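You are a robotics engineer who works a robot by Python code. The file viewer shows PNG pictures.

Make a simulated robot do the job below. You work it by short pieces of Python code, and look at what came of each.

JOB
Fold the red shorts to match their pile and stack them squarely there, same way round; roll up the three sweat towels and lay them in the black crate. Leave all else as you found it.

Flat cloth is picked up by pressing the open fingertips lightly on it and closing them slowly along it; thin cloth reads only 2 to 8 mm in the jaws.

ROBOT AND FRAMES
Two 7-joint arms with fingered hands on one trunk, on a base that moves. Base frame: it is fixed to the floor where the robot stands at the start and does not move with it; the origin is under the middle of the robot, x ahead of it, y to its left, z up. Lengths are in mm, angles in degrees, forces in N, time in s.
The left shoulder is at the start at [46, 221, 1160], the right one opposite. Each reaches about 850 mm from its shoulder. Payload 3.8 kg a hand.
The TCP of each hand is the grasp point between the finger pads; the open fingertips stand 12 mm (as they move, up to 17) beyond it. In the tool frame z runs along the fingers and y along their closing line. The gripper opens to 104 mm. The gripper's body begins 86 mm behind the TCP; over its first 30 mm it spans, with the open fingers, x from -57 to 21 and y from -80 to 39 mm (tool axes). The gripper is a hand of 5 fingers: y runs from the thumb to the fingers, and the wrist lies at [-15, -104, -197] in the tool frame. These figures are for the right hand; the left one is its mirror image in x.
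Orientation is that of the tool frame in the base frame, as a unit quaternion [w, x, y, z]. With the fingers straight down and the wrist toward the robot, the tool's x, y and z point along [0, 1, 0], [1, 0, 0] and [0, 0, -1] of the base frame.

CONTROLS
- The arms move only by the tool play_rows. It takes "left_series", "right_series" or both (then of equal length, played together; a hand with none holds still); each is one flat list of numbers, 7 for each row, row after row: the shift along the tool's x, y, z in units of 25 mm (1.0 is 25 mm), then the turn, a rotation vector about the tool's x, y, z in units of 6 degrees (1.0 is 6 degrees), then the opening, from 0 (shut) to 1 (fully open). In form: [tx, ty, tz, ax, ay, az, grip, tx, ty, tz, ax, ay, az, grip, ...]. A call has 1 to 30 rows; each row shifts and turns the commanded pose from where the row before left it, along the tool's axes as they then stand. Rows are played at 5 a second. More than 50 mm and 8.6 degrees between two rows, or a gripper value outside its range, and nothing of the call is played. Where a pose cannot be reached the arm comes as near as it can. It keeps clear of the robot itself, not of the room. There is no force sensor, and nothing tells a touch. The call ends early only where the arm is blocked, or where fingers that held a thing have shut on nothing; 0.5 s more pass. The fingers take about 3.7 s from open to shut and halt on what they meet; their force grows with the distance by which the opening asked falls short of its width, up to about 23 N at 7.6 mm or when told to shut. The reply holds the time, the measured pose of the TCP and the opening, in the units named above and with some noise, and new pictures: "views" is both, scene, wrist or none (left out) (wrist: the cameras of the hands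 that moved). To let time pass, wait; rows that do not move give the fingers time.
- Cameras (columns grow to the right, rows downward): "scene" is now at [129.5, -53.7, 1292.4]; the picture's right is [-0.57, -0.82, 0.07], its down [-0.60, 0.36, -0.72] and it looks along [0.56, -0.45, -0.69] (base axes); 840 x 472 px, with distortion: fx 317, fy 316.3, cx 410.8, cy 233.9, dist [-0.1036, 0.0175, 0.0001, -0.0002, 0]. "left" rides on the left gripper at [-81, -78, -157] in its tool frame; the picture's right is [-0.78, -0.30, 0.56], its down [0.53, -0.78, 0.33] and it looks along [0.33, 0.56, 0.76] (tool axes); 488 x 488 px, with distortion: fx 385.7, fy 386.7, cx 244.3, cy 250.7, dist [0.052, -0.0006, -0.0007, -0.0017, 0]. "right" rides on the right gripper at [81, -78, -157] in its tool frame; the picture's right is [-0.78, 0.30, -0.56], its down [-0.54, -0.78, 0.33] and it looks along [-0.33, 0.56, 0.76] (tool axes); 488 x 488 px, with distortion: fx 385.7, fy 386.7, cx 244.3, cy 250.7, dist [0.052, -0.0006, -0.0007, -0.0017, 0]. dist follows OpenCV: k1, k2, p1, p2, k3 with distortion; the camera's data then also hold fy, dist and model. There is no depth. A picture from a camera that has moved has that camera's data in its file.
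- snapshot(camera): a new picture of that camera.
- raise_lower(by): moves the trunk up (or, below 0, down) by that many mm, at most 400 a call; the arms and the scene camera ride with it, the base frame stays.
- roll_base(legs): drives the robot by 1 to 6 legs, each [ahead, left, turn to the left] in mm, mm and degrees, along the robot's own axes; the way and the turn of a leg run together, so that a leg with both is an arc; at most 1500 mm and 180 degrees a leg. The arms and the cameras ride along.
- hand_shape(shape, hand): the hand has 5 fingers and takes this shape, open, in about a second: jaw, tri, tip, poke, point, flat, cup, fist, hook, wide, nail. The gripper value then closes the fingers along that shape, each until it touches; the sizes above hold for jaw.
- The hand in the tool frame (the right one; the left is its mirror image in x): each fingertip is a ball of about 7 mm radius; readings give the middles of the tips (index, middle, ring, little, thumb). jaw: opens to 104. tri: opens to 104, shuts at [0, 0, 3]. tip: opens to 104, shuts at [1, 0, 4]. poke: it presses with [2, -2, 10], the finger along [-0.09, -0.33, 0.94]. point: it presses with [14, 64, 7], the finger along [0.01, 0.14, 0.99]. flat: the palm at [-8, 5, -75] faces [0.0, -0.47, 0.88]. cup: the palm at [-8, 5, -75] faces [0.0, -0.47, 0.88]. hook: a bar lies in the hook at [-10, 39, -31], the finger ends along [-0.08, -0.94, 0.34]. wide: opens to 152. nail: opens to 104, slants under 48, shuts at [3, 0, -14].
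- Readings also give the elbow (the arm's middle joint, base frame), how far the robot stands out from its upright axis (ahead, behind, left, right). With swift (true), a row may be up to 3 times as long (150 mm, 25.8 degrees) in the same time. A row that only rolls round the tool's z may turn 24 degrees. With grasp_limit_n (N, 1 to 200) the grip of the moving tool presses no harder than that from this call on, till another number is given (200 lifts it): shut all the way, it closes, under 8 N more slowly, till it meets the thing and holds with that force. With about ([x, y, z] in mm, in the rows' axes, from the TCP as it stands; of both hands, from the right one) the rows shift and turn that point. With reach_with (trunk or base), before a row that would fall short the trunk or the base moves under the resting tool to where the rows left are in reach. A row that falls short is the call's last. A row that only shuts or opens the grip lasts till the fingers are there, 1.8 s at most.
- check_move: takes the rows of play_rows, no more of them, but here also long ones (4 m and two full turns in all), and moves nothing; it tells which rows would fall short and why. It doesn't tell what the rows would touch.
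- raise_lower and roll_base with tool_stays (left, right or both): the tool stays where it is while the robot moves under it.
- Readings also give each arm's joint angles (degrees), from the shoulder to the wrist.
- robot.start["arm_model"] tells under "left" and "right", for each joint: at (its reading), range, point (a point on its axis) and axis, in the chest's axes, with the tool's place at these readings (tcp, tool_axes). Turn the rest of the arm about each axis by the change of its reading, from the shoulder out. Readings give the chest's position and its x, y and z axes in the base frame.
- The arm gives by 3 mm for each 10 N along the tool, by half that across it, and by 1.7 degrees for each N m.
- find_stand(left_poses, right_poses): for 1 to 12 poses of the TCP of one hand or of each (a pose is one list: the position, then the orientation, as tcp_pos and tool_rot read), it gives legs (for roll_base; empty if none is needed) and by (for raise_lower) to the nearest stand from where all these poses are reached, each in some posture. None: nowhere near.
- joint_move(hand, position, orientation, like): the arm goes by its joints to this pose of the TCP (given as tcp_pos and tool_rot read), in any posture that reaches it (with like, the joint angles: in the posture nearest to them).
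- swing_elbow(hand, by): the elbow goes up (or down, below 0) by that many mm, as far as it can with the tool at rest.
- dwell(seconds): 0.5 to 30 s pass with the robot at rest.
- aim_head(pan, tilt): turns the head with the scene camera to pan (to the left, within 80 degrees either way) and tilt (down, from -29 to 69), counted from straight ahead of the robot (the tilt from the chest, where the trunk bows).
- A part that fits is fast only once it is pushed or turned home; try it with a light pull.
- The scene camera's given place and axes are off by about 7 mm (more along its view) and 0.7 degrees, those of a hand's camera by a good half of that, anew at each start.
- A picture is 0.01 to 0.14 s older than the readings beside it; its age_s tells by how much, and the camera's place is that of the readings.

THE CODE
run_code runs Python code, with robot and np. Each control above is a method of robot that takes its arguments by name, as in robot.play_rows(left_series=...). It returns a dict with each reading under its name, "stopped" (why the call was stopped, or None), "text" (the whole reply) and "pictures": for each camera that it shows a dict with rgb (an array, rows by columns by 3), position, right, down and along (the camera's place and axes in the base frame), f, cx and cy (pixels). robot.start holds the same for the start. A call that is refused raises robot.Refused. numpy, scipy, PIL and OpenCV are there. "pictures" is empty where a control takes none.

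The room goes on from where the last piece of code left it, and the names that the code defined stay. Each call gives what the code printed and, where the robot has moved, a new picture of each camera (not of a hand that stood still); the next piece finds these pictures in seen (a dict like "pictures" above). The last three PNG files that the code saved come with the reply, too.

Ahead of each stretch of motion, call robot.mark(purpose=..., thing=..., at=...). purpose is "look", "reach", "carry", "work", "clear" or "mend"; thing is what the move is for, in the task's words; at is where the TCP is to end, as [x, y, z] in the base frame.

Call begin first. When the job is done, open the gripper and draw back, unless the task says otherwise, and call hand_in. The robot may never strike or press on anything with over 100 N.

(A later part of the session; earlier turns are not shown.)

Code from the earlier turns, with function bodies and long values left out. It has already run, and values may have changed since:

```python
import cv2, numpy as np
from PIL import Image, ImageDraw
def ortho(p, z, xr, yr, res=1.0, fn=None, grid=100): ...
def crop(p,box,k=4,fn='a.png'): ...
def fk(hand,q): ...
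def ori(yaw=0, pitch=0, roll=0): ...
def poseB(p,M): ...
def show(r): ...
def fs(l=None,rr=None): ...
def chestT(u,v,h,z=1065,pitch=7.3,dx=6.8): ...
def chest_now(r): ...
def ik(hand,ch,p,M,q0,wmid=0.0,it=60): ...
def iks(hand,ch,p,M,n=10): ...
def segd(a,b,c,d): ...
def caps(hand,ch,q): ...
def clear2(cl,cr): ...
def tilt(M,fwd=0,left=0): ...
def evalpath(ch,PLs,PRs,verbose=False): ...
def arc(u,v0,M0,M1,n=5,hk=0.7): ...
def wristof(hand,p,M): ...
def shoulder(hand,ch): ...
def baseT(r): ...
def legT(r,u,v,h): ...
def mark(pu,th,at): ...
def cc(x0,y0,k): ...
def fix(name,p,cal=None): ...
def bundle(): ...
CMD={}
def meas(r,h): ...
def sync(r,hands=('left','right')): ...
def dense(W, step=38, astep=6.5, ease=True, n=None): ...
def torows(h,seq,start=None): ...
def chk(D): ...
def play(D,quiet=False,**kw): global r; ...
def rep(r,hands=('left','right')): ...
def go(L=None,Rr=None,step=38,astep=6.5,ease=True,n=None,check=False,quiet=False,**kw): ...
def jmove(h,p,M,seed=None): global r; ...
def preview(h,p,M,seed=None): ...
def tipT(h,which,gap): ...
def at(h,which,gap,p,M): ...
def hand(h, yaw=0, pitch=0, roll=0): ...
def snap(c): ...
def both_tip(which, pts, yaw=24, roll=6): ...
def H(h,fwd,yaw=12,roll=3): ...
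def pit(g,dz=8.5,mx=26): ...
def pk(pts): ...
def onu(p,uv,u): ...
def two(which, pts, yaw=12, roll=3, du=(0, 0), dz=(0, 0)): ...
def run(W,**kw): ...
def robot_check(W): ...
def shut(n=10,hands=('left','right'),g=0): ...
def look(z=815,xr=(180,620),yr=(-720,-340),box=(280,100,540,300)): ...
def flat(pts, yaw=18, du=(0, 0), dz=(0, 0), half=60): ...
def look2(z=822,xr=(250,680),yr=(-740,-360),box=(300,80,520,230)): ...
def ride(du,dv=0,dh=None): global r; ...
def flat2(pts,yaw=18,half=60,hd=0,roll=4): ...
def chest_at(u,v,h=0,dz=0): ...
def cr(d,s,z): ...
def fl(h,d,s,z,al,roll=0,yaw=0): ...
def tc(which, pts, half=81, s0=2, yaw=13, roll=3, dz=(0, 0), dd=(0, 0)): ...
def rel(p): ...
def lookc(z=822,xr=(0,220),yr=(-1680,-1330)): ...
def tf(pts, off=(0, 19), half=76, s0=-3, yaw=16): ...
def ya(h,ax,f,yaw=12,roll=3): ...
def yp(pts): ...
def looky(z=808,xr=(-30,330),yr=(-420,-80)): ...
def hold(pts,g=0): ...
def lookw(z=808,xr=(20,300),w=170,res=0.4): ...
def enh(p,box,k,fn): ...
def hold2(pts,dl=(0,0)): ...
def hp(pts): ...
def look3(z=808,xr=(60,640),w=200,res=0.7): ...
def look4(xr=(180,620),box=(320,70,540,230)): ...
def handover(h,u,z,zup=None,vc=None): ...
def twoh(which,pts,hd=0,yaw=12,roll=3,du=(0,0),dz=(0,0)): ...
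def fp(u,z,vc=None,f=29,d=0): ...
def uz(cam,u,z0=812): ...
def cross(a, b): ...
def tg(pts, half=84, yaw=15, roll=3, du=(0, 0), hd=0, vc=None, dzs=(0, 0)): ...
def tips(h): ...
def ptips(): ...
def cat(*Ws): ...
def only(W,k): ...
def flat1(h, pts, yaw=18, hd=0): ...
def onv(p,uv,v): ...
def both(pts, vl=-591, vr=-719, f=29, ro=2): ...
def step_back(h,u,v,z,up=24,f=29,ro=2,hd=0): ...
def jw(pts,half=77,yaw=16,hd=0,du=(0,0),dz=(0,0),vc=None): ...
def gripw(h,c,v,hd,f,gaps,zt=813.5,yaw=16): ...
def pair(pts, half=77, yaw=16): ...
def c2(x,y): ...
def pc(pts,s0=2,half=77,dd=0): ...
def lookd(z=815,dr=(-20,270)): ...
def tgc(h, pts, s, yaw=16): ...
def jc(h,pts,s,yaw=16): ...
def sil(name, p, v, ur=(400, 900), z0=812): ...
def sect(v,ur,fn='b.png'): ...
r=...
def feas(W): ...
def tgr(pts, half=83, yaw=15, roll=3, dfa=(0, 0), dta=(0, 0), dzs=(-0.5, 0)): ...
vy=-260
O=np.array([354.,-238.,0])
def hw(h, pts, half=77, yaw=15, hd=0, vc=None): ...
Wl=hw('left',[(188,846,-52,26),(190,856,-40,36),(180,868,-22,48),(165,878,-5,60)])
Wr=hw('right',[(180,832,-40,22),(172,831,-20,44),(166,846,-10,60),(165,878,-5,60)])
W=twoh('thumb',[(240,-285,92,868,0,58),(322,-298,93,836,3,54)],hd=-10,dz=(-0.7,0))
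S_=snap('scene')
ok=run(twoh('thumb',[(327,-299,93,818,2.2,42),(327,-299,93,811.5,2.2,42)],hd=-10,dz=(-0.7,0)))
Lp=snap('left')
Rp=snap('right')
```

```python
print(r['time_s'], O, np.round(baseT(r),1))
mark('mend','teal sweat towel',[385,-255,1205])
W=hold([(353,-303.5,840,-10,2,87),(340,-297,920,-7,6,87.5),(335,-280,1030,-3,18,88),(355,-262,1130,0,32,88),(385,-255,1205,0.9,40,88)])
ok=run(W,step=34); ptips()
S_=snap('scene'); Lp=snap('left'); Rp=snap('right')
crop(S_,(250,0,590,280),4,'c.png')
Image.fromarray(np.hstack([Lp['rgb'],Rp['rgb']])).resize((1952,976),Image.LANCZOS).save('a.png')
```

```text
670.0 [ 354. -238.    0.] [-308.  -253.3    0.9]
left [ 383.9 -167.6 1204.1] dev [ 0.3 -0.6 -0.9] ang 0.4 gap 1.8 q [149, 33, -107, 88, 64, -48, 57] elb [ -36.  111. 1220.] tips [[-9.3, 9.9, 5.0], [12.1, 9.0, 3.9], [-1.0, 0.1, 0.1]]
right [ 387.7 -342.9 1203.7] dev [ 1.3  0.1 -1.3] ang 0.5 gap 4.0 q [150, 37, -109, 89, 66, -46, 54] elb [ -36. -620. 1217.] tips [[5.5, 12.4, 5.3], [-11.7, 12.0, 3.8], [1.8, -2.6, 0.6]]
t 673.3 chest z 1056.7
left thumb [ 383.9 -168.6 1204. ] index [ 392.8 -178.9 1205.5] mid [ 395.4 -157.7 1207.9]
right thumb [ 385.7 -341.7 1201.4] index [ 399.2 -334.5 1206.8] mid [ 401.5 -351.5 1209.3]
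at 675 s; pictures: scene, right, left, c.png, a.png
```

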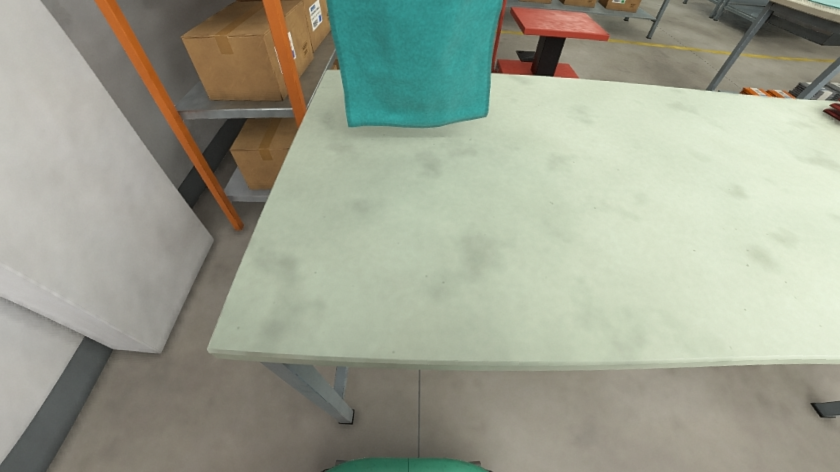

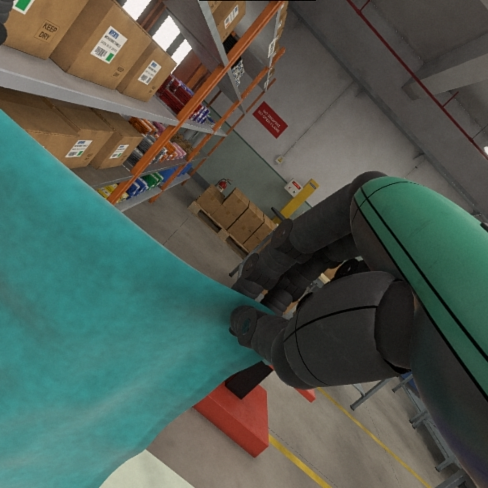

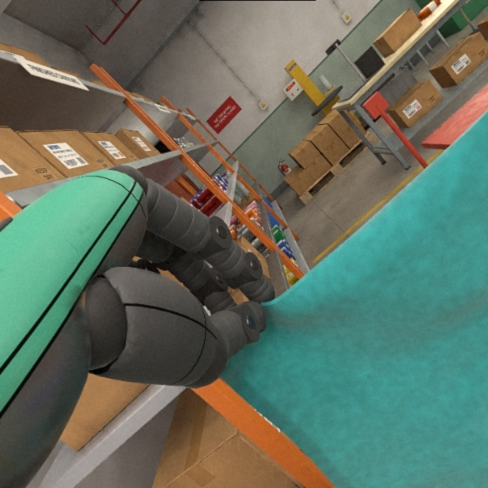

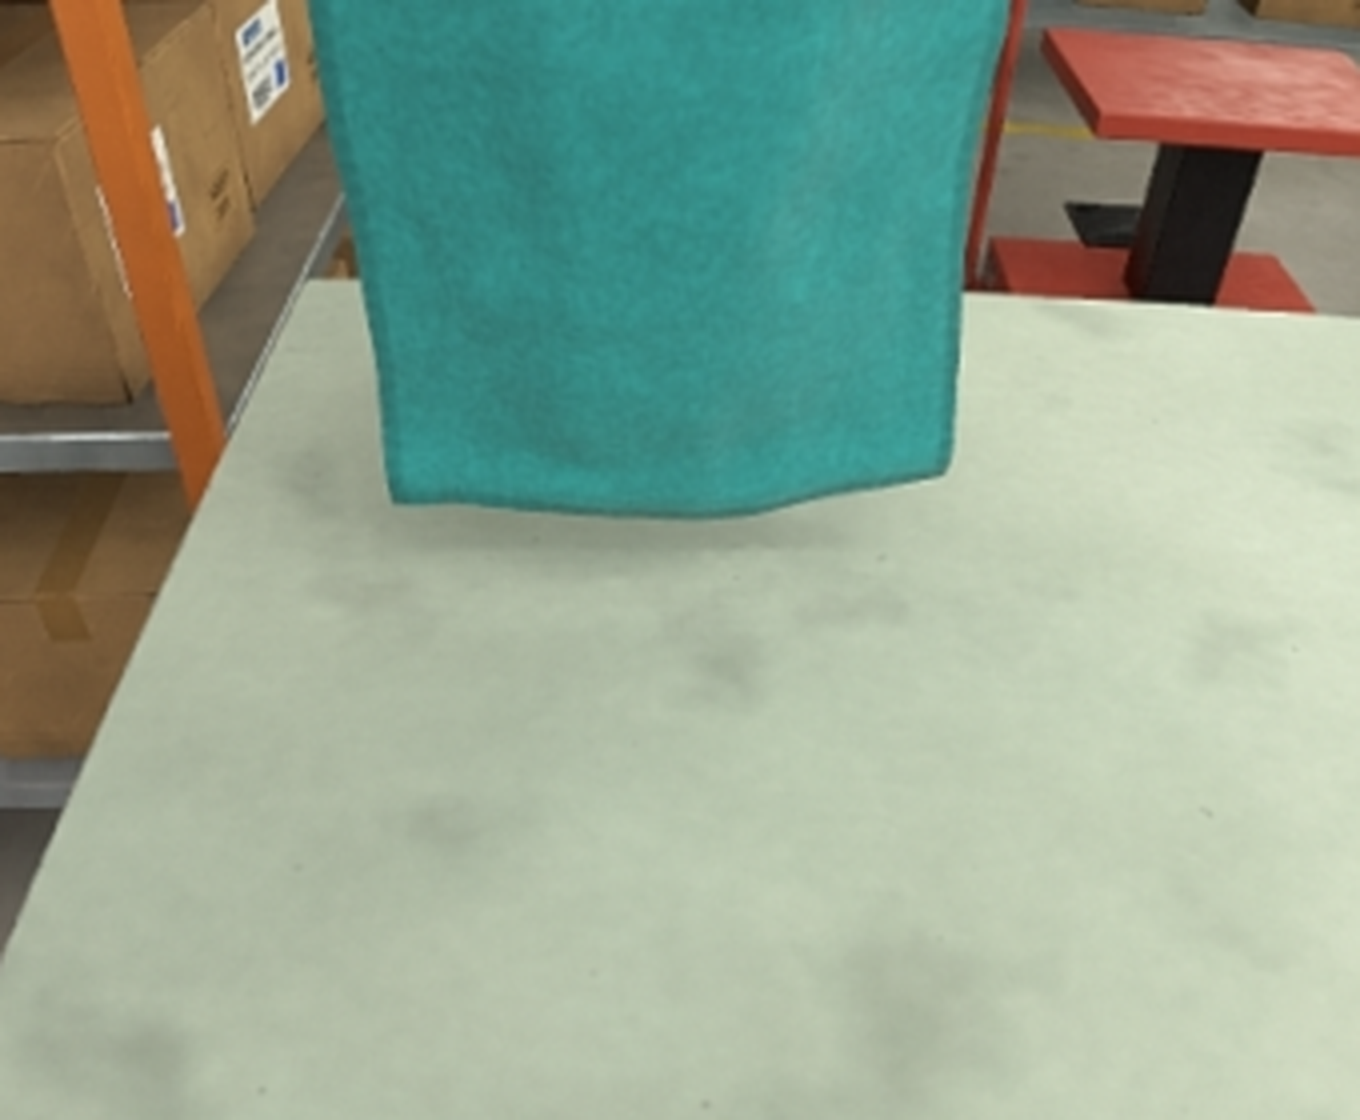

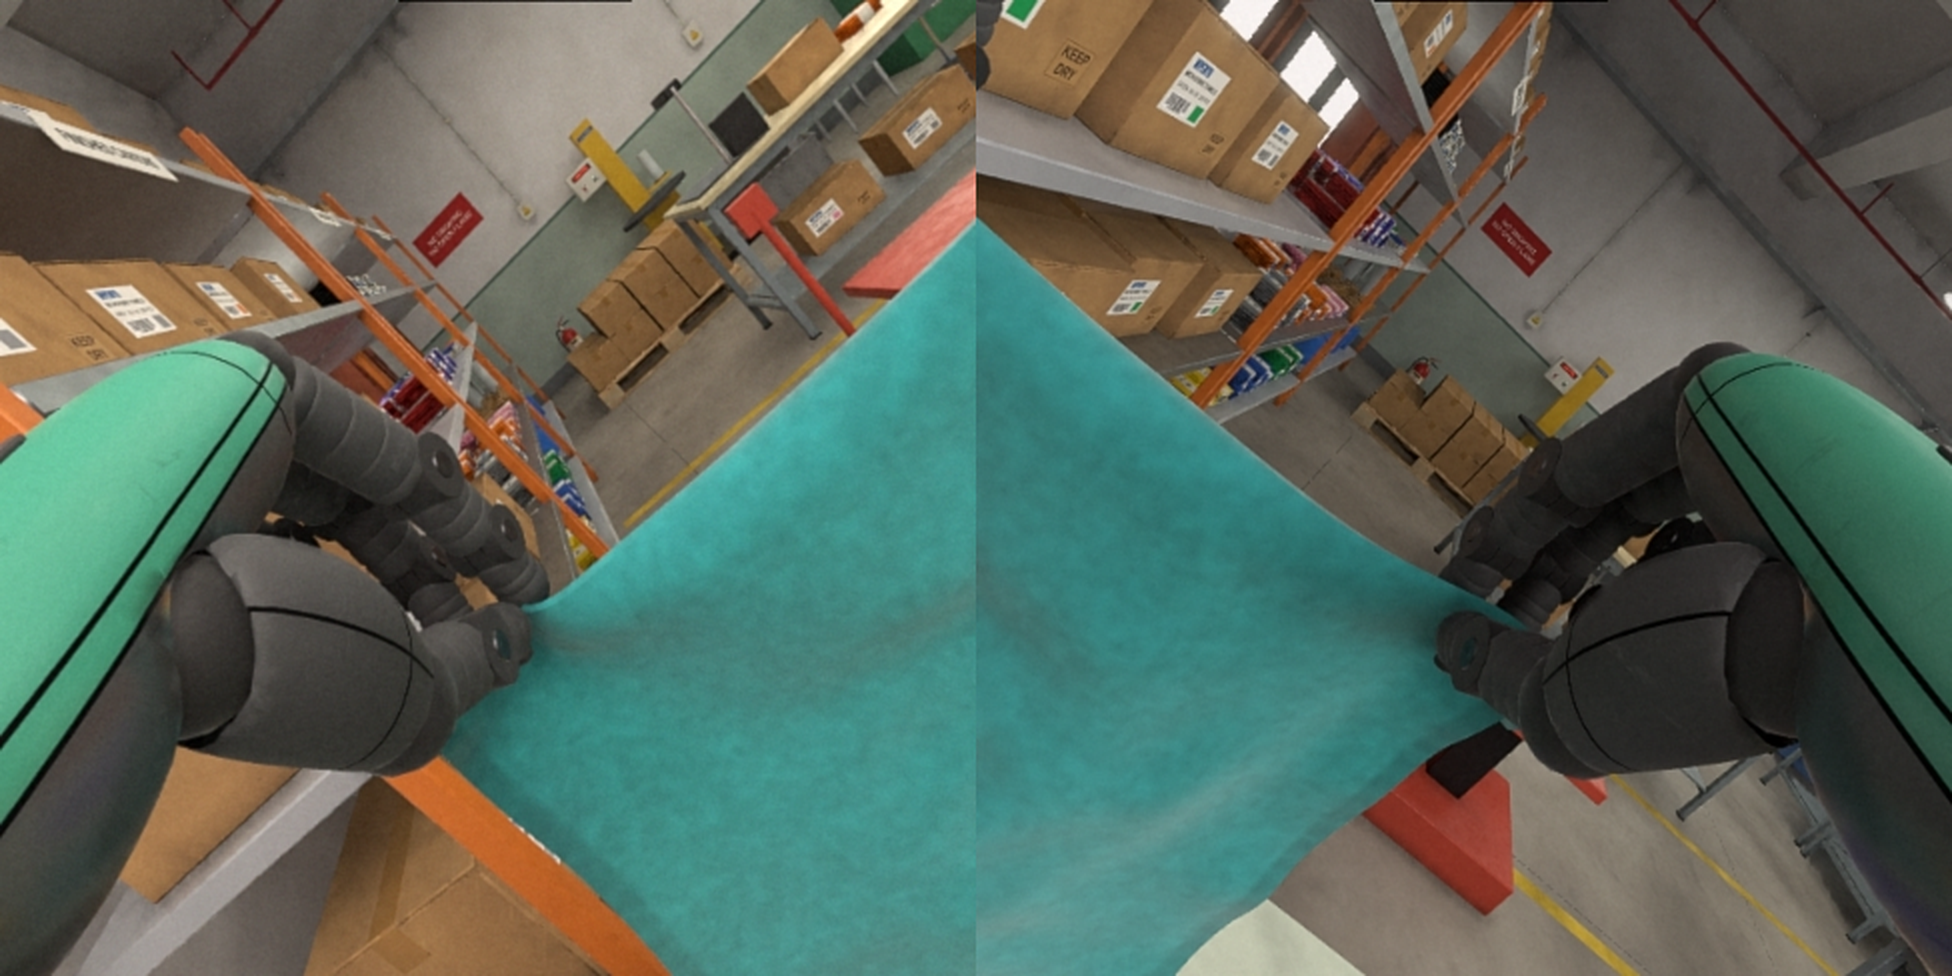

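```python
mark('mend','teal sweat towel',[125,-900,868])
r=robot.roll_base(legs=[legT(r,-320,-900,0)]); sync(r); print(r['stopped'],np.round(baseT(r),1)); rep(r,['left','right'])
bu,bv,bh=baseT(r); vy=round(float((CMD['left'][0][1]+CMD['right'][0][1])/2)); print(vy)
W=hold([(440,vy,1210,0,42,88),(482,vy,1203,0,42,88),(457,vy,1180,0,38,88),(395,vy,1135,0,32,88),(315,vy,1058,0,24,88),(232,vy,975,0,14,88),(165,vy,908,0,6,88),(125,vy,870,0,0,88)])
ok=run(W,step=30); ptips()
look4((70,540),(290,80,540,290))
```

```text
None [-331.5 -892.6   -0.9]
left [ 368.9 -829.5 1204. ] dev [0. 0. 0.] ang 0.0 gap 1.8 q [149, 33, -107, 88, 64, -48, 57] elb [ -44. -539. 1220.] tips [[-9.3, 9.9, 5.0], [12.1, 9.0, 3.9], [-1.0, 0.1, 0.1]]
right [  367.8 -1004.5  1203.8] dev [0. 0. 0.] ang 0.0 gap 4.0 q [150, 37, -109, 89, 66, -46, 55] elb [  -63. -1271.  1217.] tips [[5.5, 12.4, 5.3], [-11.7, 12.0, 3.8], [1.8, -2.6, 0.6]]
t 679.8 chest z 1056.8
-917
left [ 123.9 -828.2  869.7] dev [-1.1  0.8 -0.3] ang 0.2 gap 1.8 q [138, 49, -118, 136, 65, -62, 85] elb [ -51. -472. 1151.] tips [[-9.3, 9.9, 5.0], [10.7, 8.8, 3.2], [-1.0, 0.1, 0.1]]
right [  124.3 -1004.1   870.5] dev [-0.7  0.9  0.5] ang 0.3 gap 3.2 q [141, 57, -122, 138, 66, -60, 77] elb [  -93. -1348.  1139.] tips [[5.5, 12.4, 5.3], [-10.8, 12.3, 4.2], [2.1, -2.5, 1.0]]
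t 685.5 chest z 1056.7
left thumb [ 123.8 -829.2  869.7] index [ 131.7 -839.5  865.2] mid [ 134.7 -819.7  866. ]
right thumb [  121.4 -1002.5   869.6] index [ 135.2 -996.   865.5] mid [  138.5 -1012.    865.8]
at 685 s; pictures: scene, right, left, c.png, a.png, b.png
```

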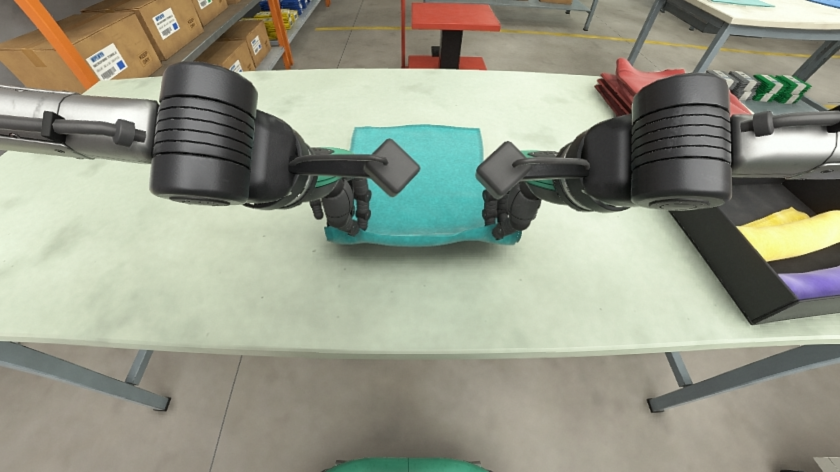

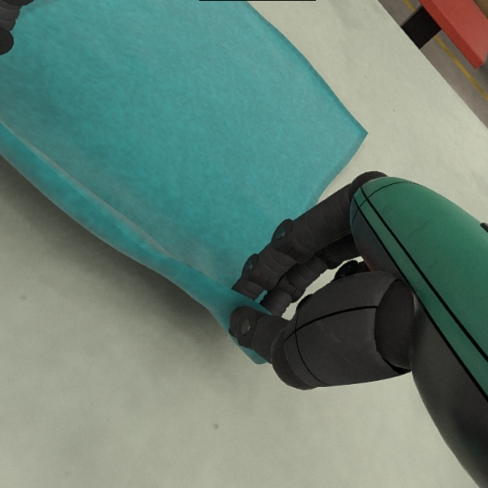

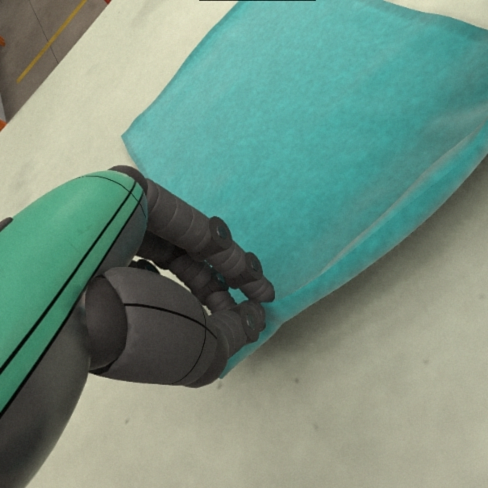

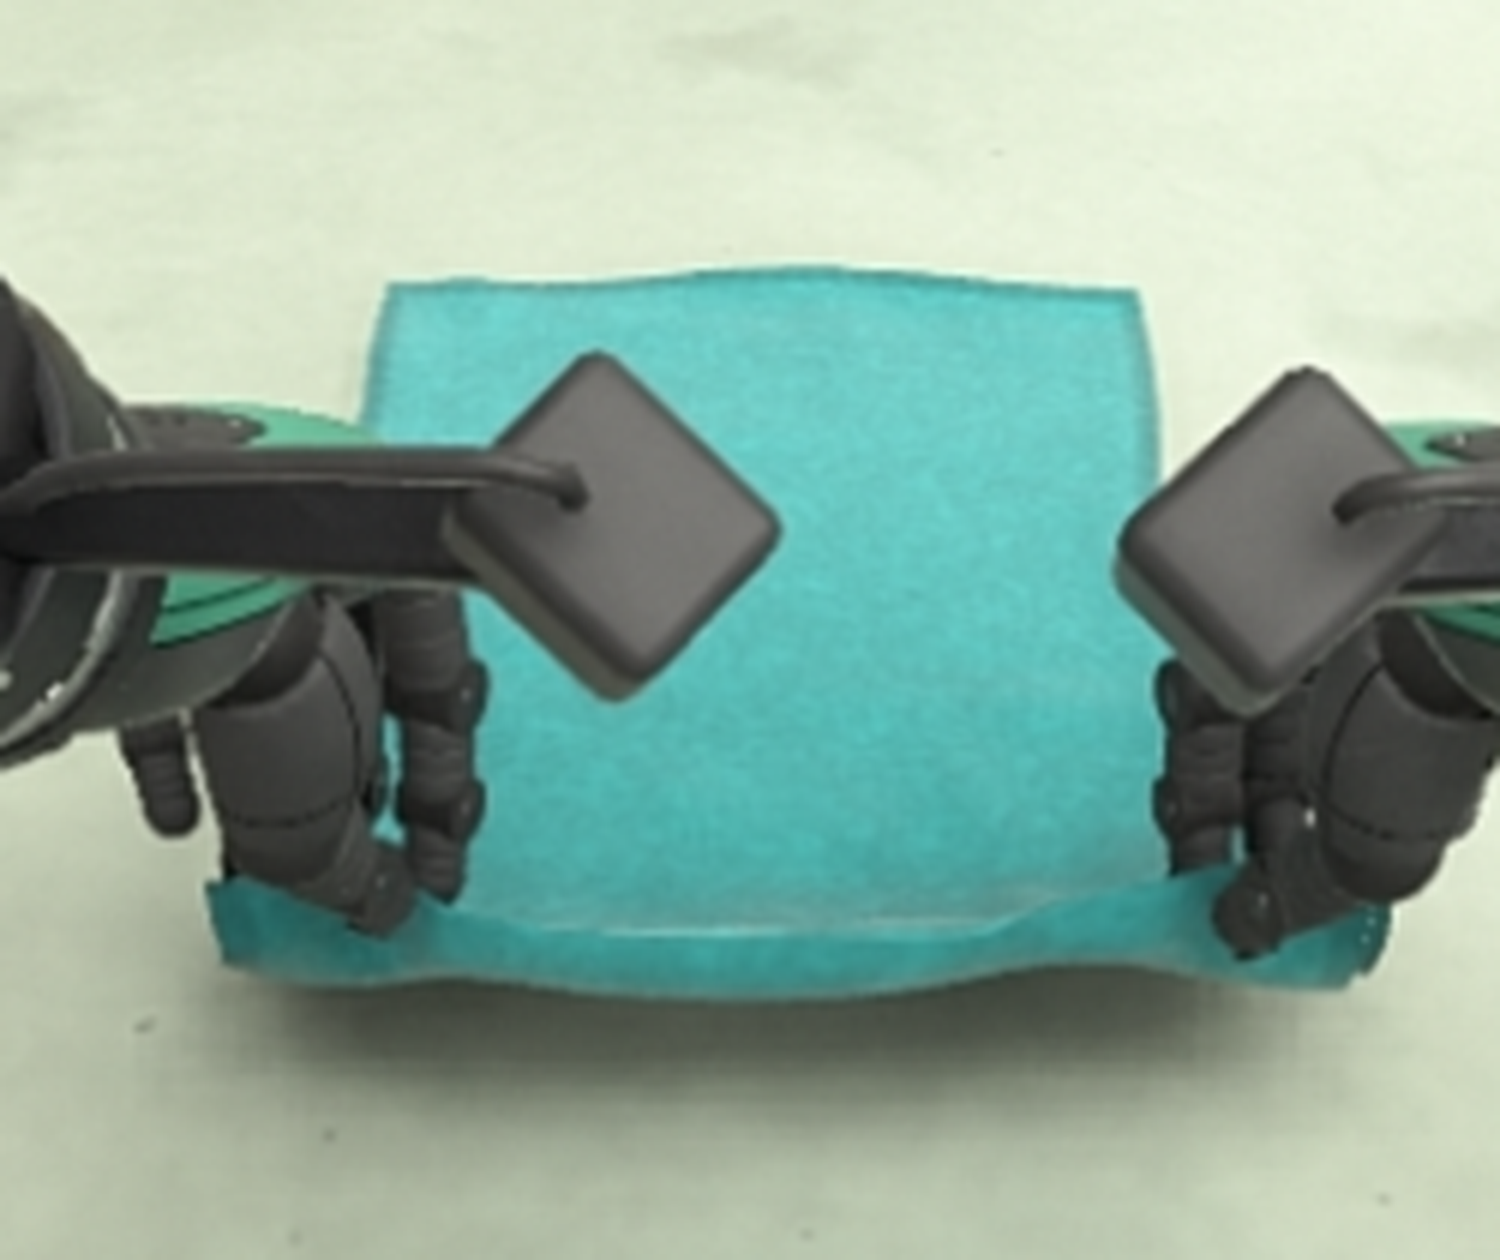

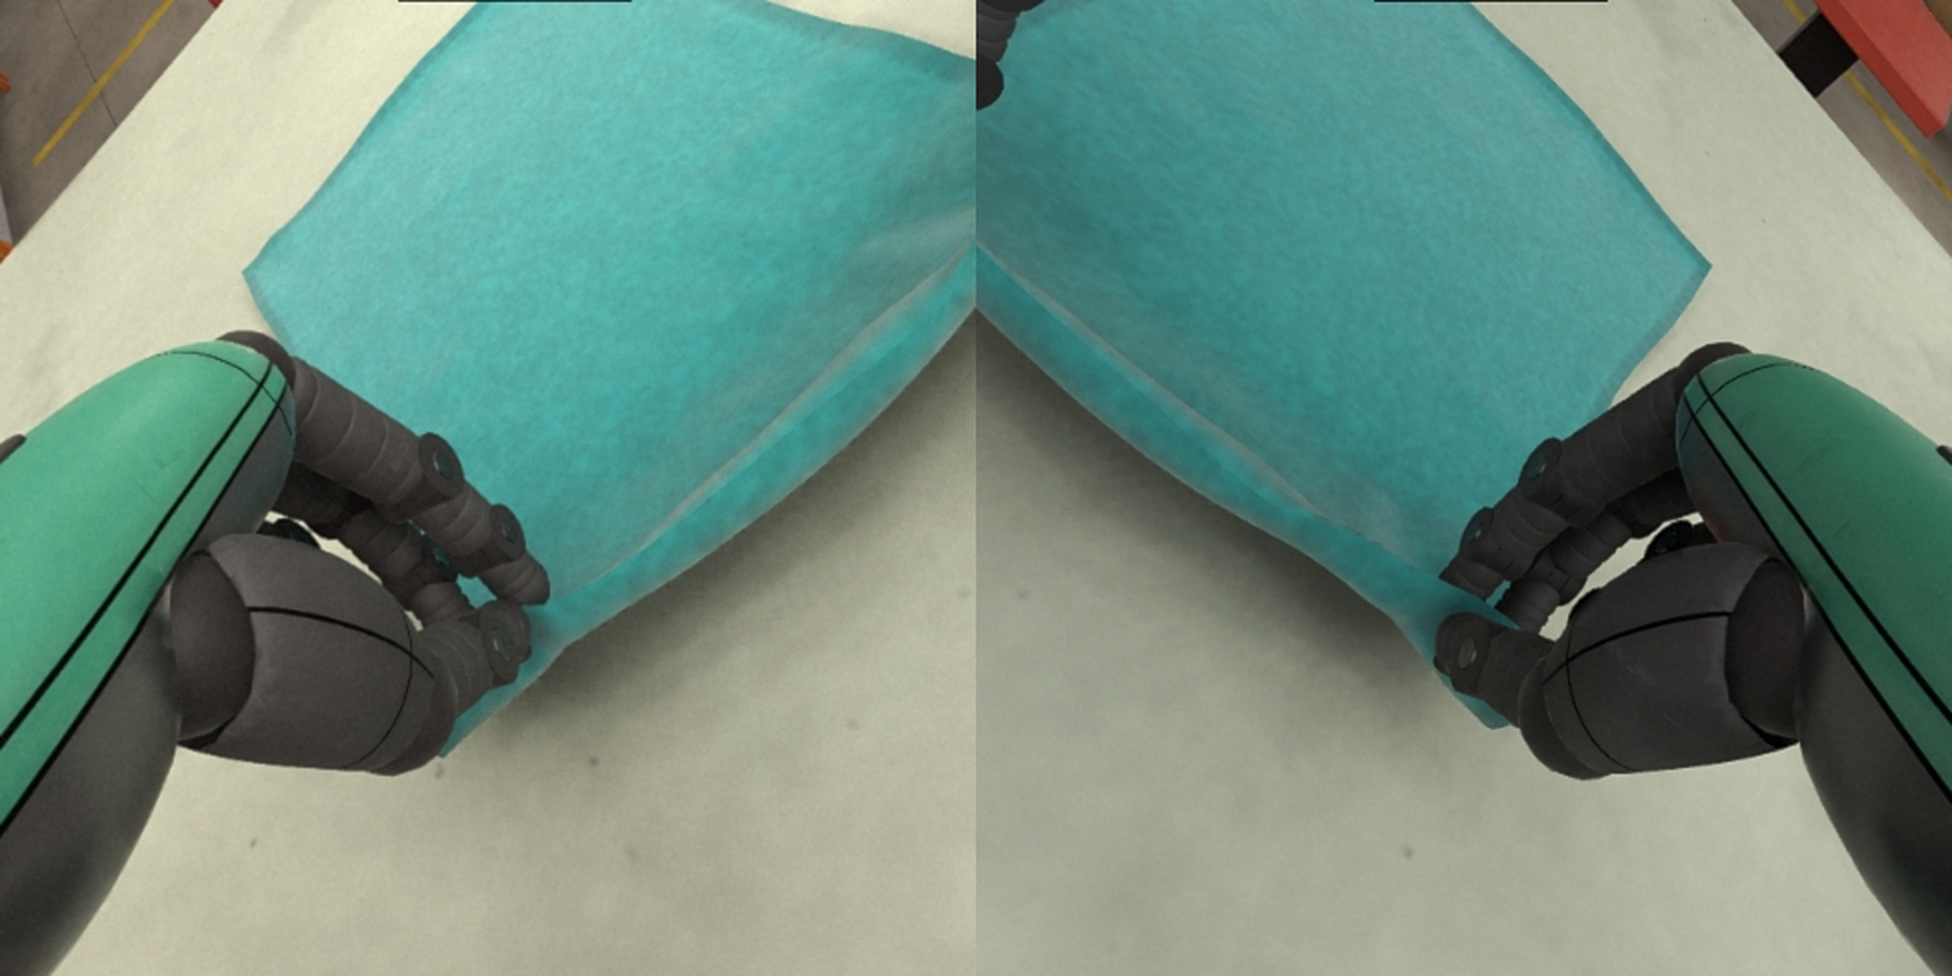

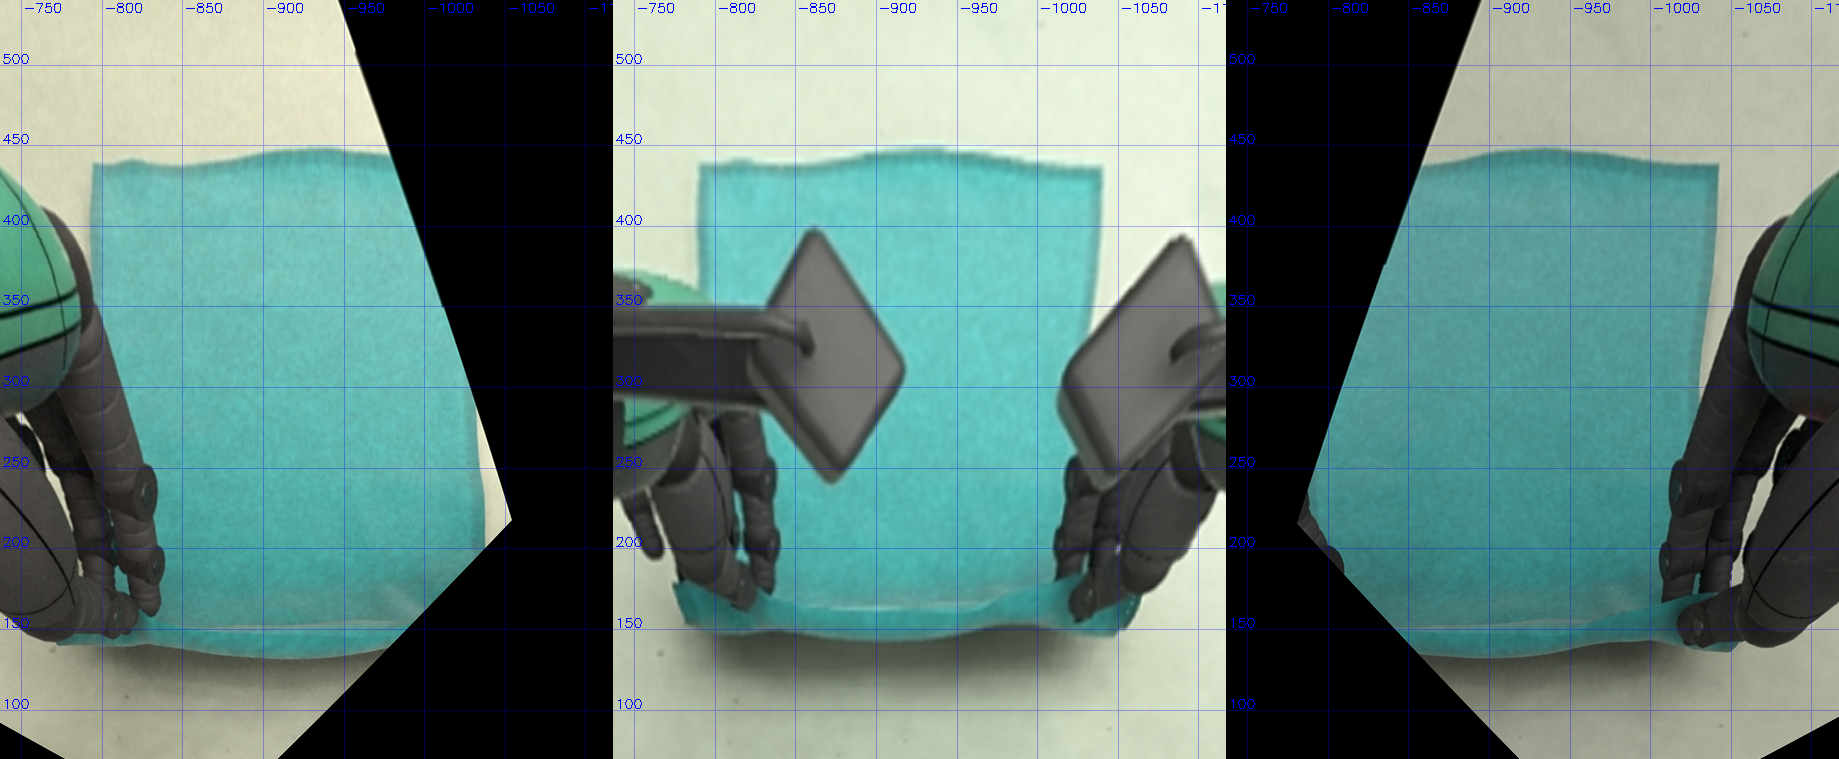

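```python
vy=-916.5; HD=0
mark('work','teal sweat towel',[174,vy,827])
W=hold([(130,vy,858,0,-10,88),(146,vy,850,0,-20,88),(166,vy,838,0,-27,88),(174,vy,827,0,-30,88)])
ok=run(W,step=18,astep=5); ptips()
look4((70,330),(300,130,560,290)); 
```

```text
left [ 173.3 -828.5  826.8] dev [-0.7 -0.  -0.2] ang 0.2 gap 1.8 q [126, 37, -115, 102, 104, -64, 52] elb [   1. -521. 1122.] tips [[-11.1, 10.0, 5.1], [10.7, 8.8, 3.2], [-1.0, 0.1, 0.1]]
right [  173.  -1003.8   827.1] dev [-1.   0.7  0.1] ang 0.3 gap 3.2 q [128, 41, -118, 102, 105, -63, 45] elb [  -24. -1292.  1125.] tips [[5.5, 12.4, 5.3], [-10.6, 10.8, 4.2], [2.1, -2.5, 1.0]]
t 687.7 chest z 1056.7
left thumb [ 173.2 -829.5  826.8] index [ 177.5 -841.7  819.2] mid [ 180.8 -820.1  818.1]
right thumb [  170.  -1002.2   827.8] index [ 180.  -995.5  817.3] mid [  181.7 -1011.7   816.7]
at 688 s; pictures: scene, right, left, c.png, a.png, b.png
```

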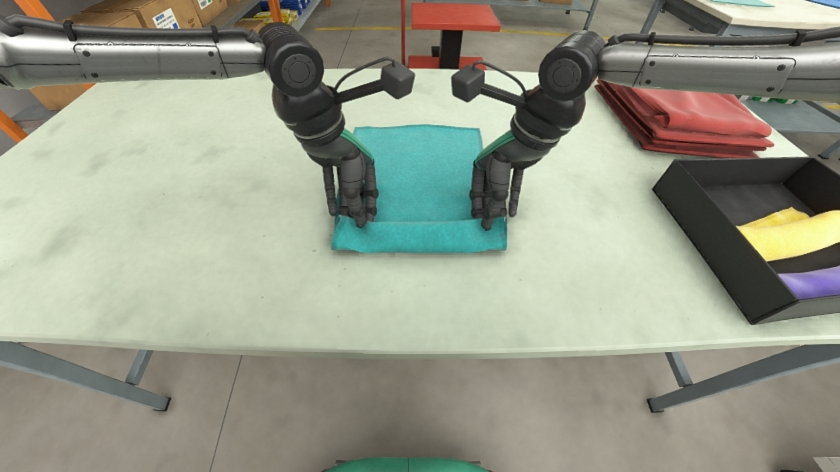

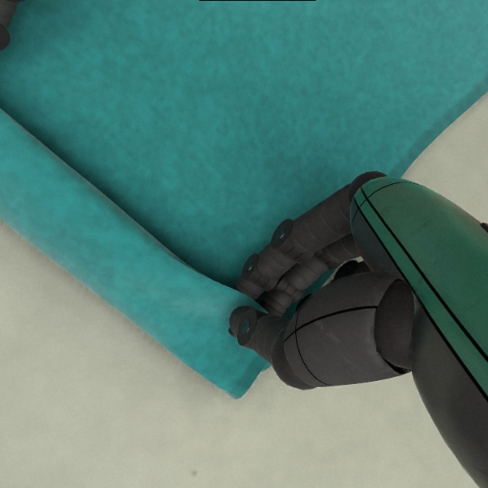

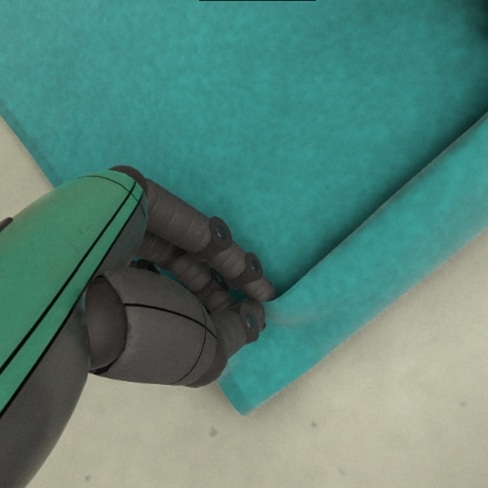

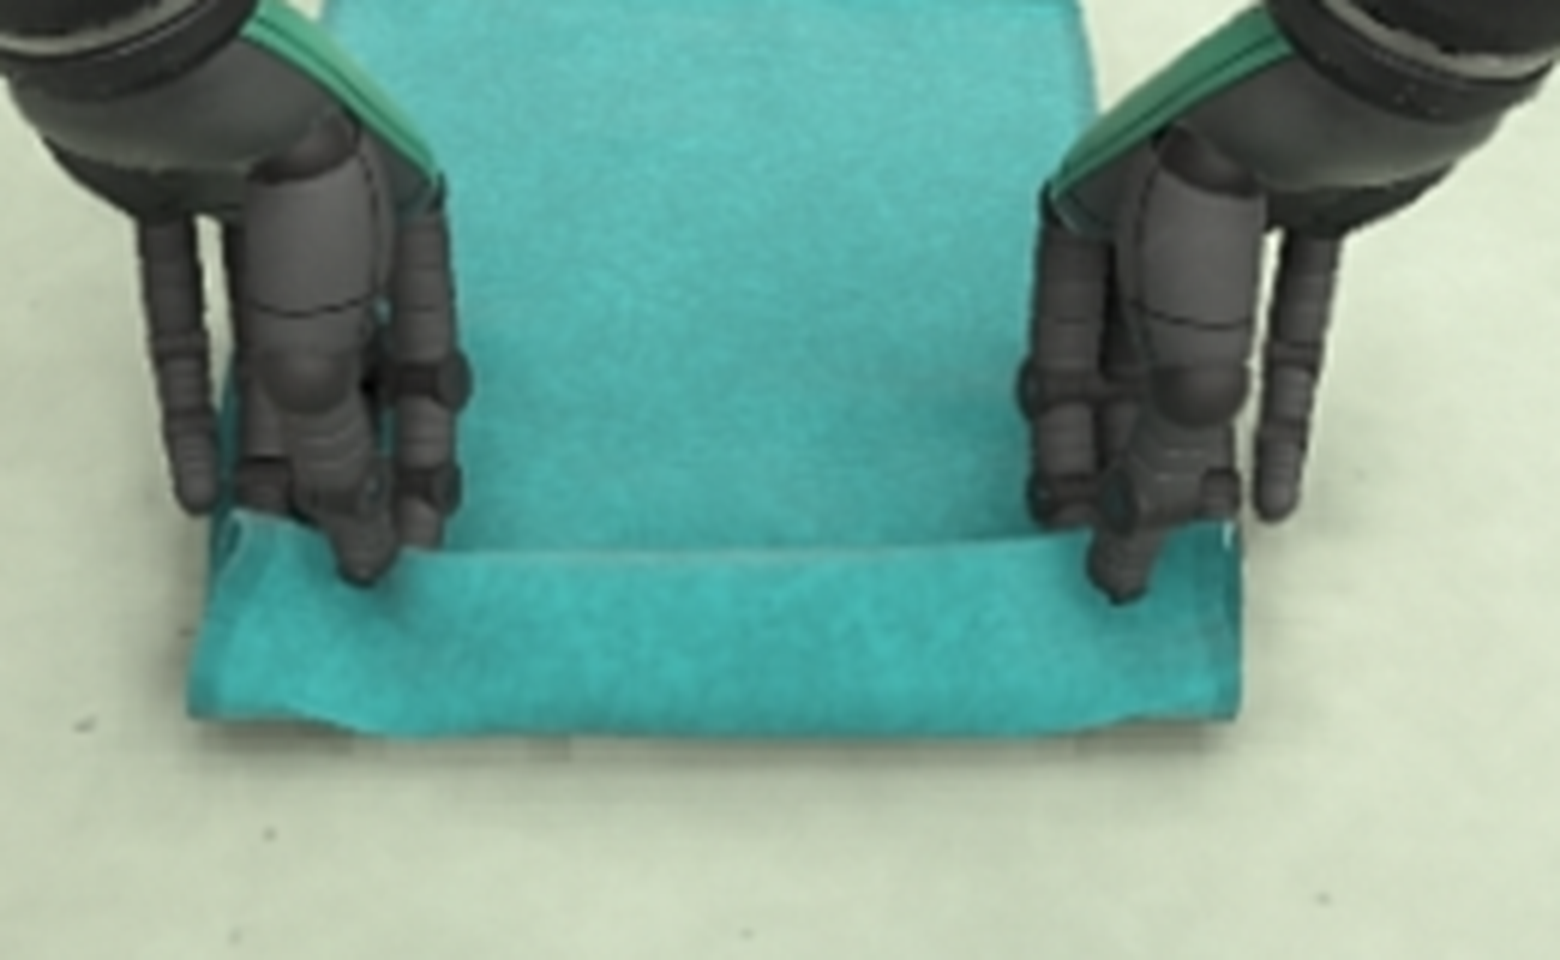

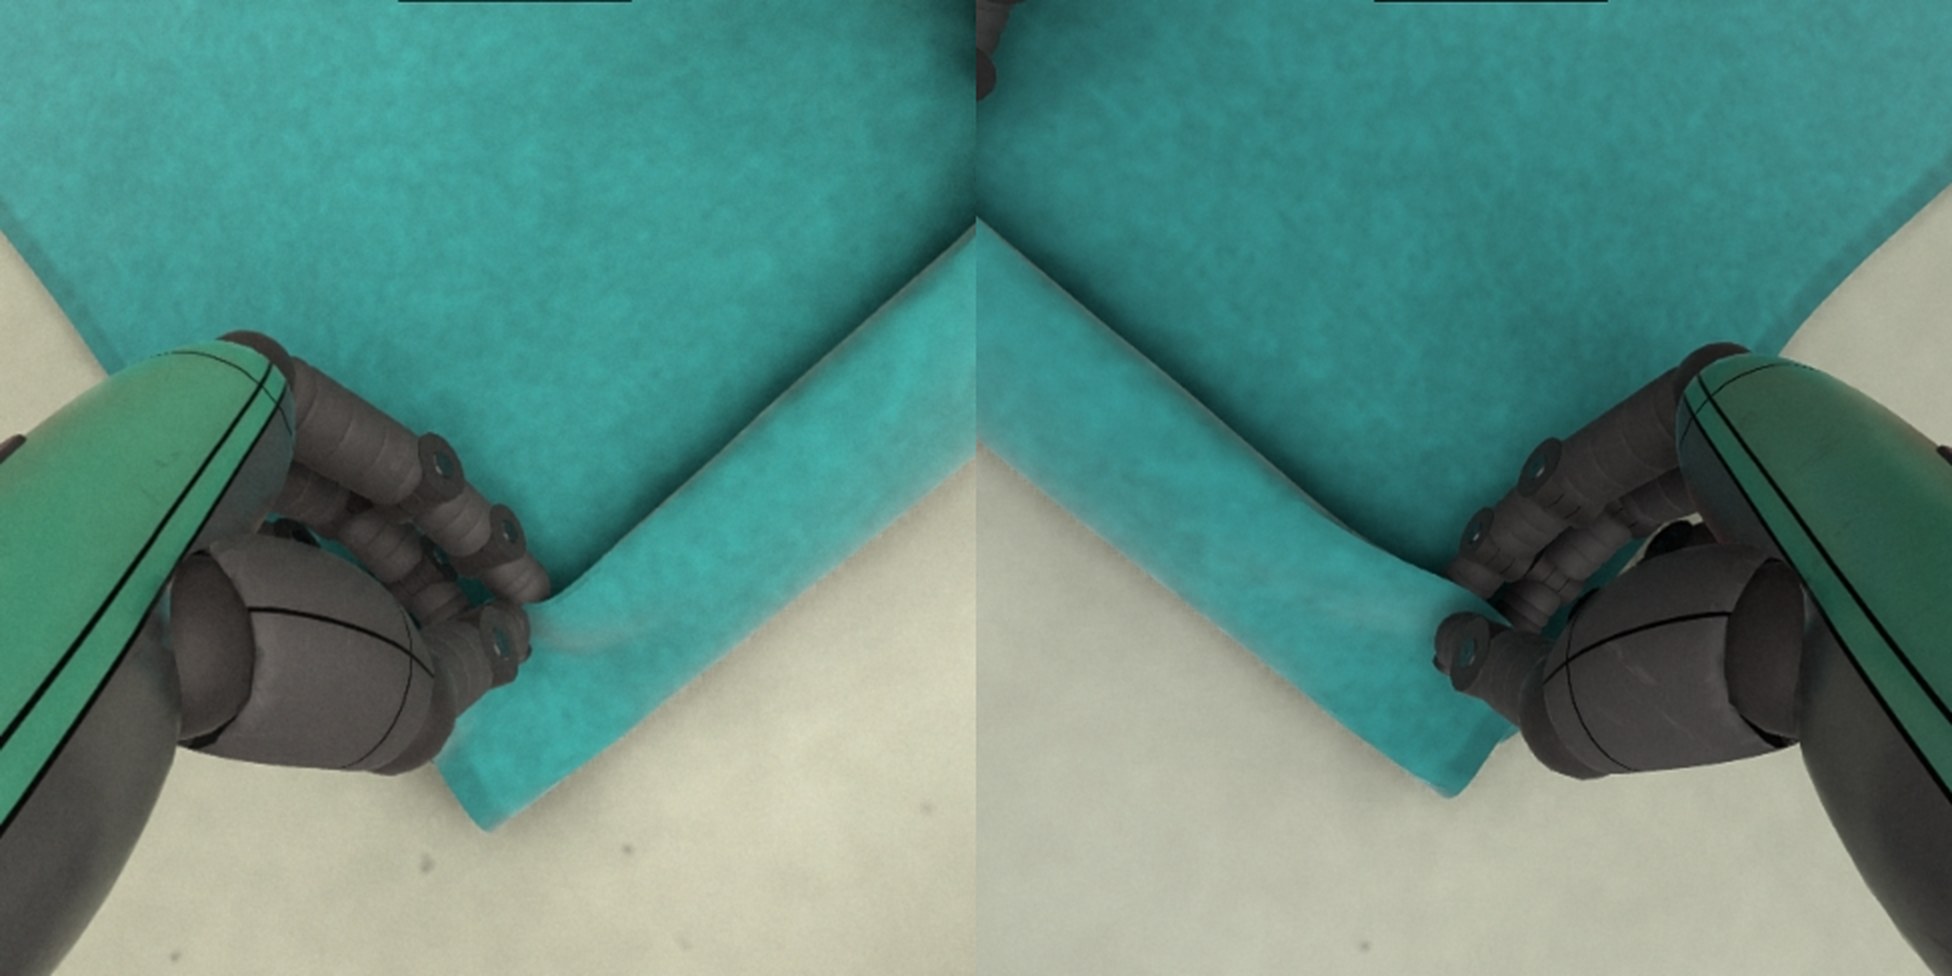

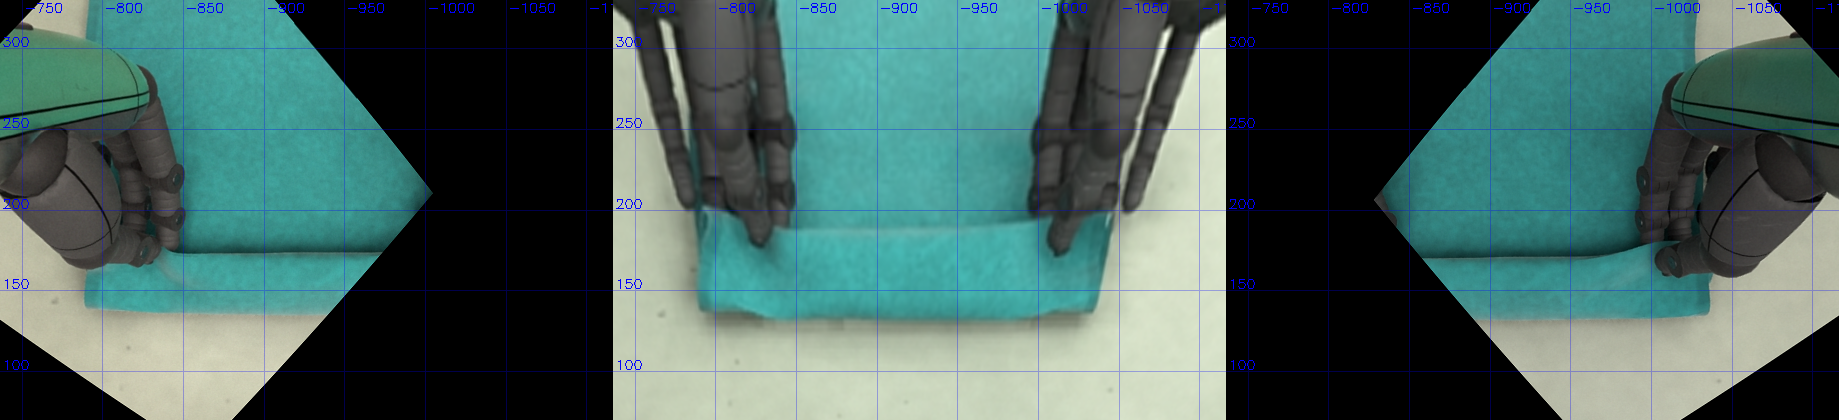

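```python
look4((100,480)); rep(r); ptips()
```

```text
left [ 173.3 -828.5  826.8] dev [-0.7 -0.  -0.2] ang 0.2 gap 1.8 q [126, 37, -115, 102, 104, -64, 52] elb [   1. -521. 1122.] tips [[-11.1, 10.0, 5.1], [10.7, 8.8, 3.2], [-1.0, 0.1, 0.1]]
right [  173.  -1003.8   827.1] dev [-1.   0.7  0.1] ang 0.3 gap 3.2 q [128, 41, -118, 102, 105, -63, 45] elb [  -24. -1292.  1125.] tips [[5.5, 12.4, 5.3], [-10.6, 10.8, 4.2], [2.1, -2.5, 1.0]]
t 687.7 chest z 1056.7
left thumb [ 173.2 -829.5  826.8] index [ 177.5 -841.7  819.2] mid [ 180.8 -820.1  818.1]
right thumb [  170.  -1002.2   827.8] index [ 180.  -995.5  817.3] mid [  181.7 -1011.7   816.7]
at 688 s; pictures: c.png, a.png, b.png
```

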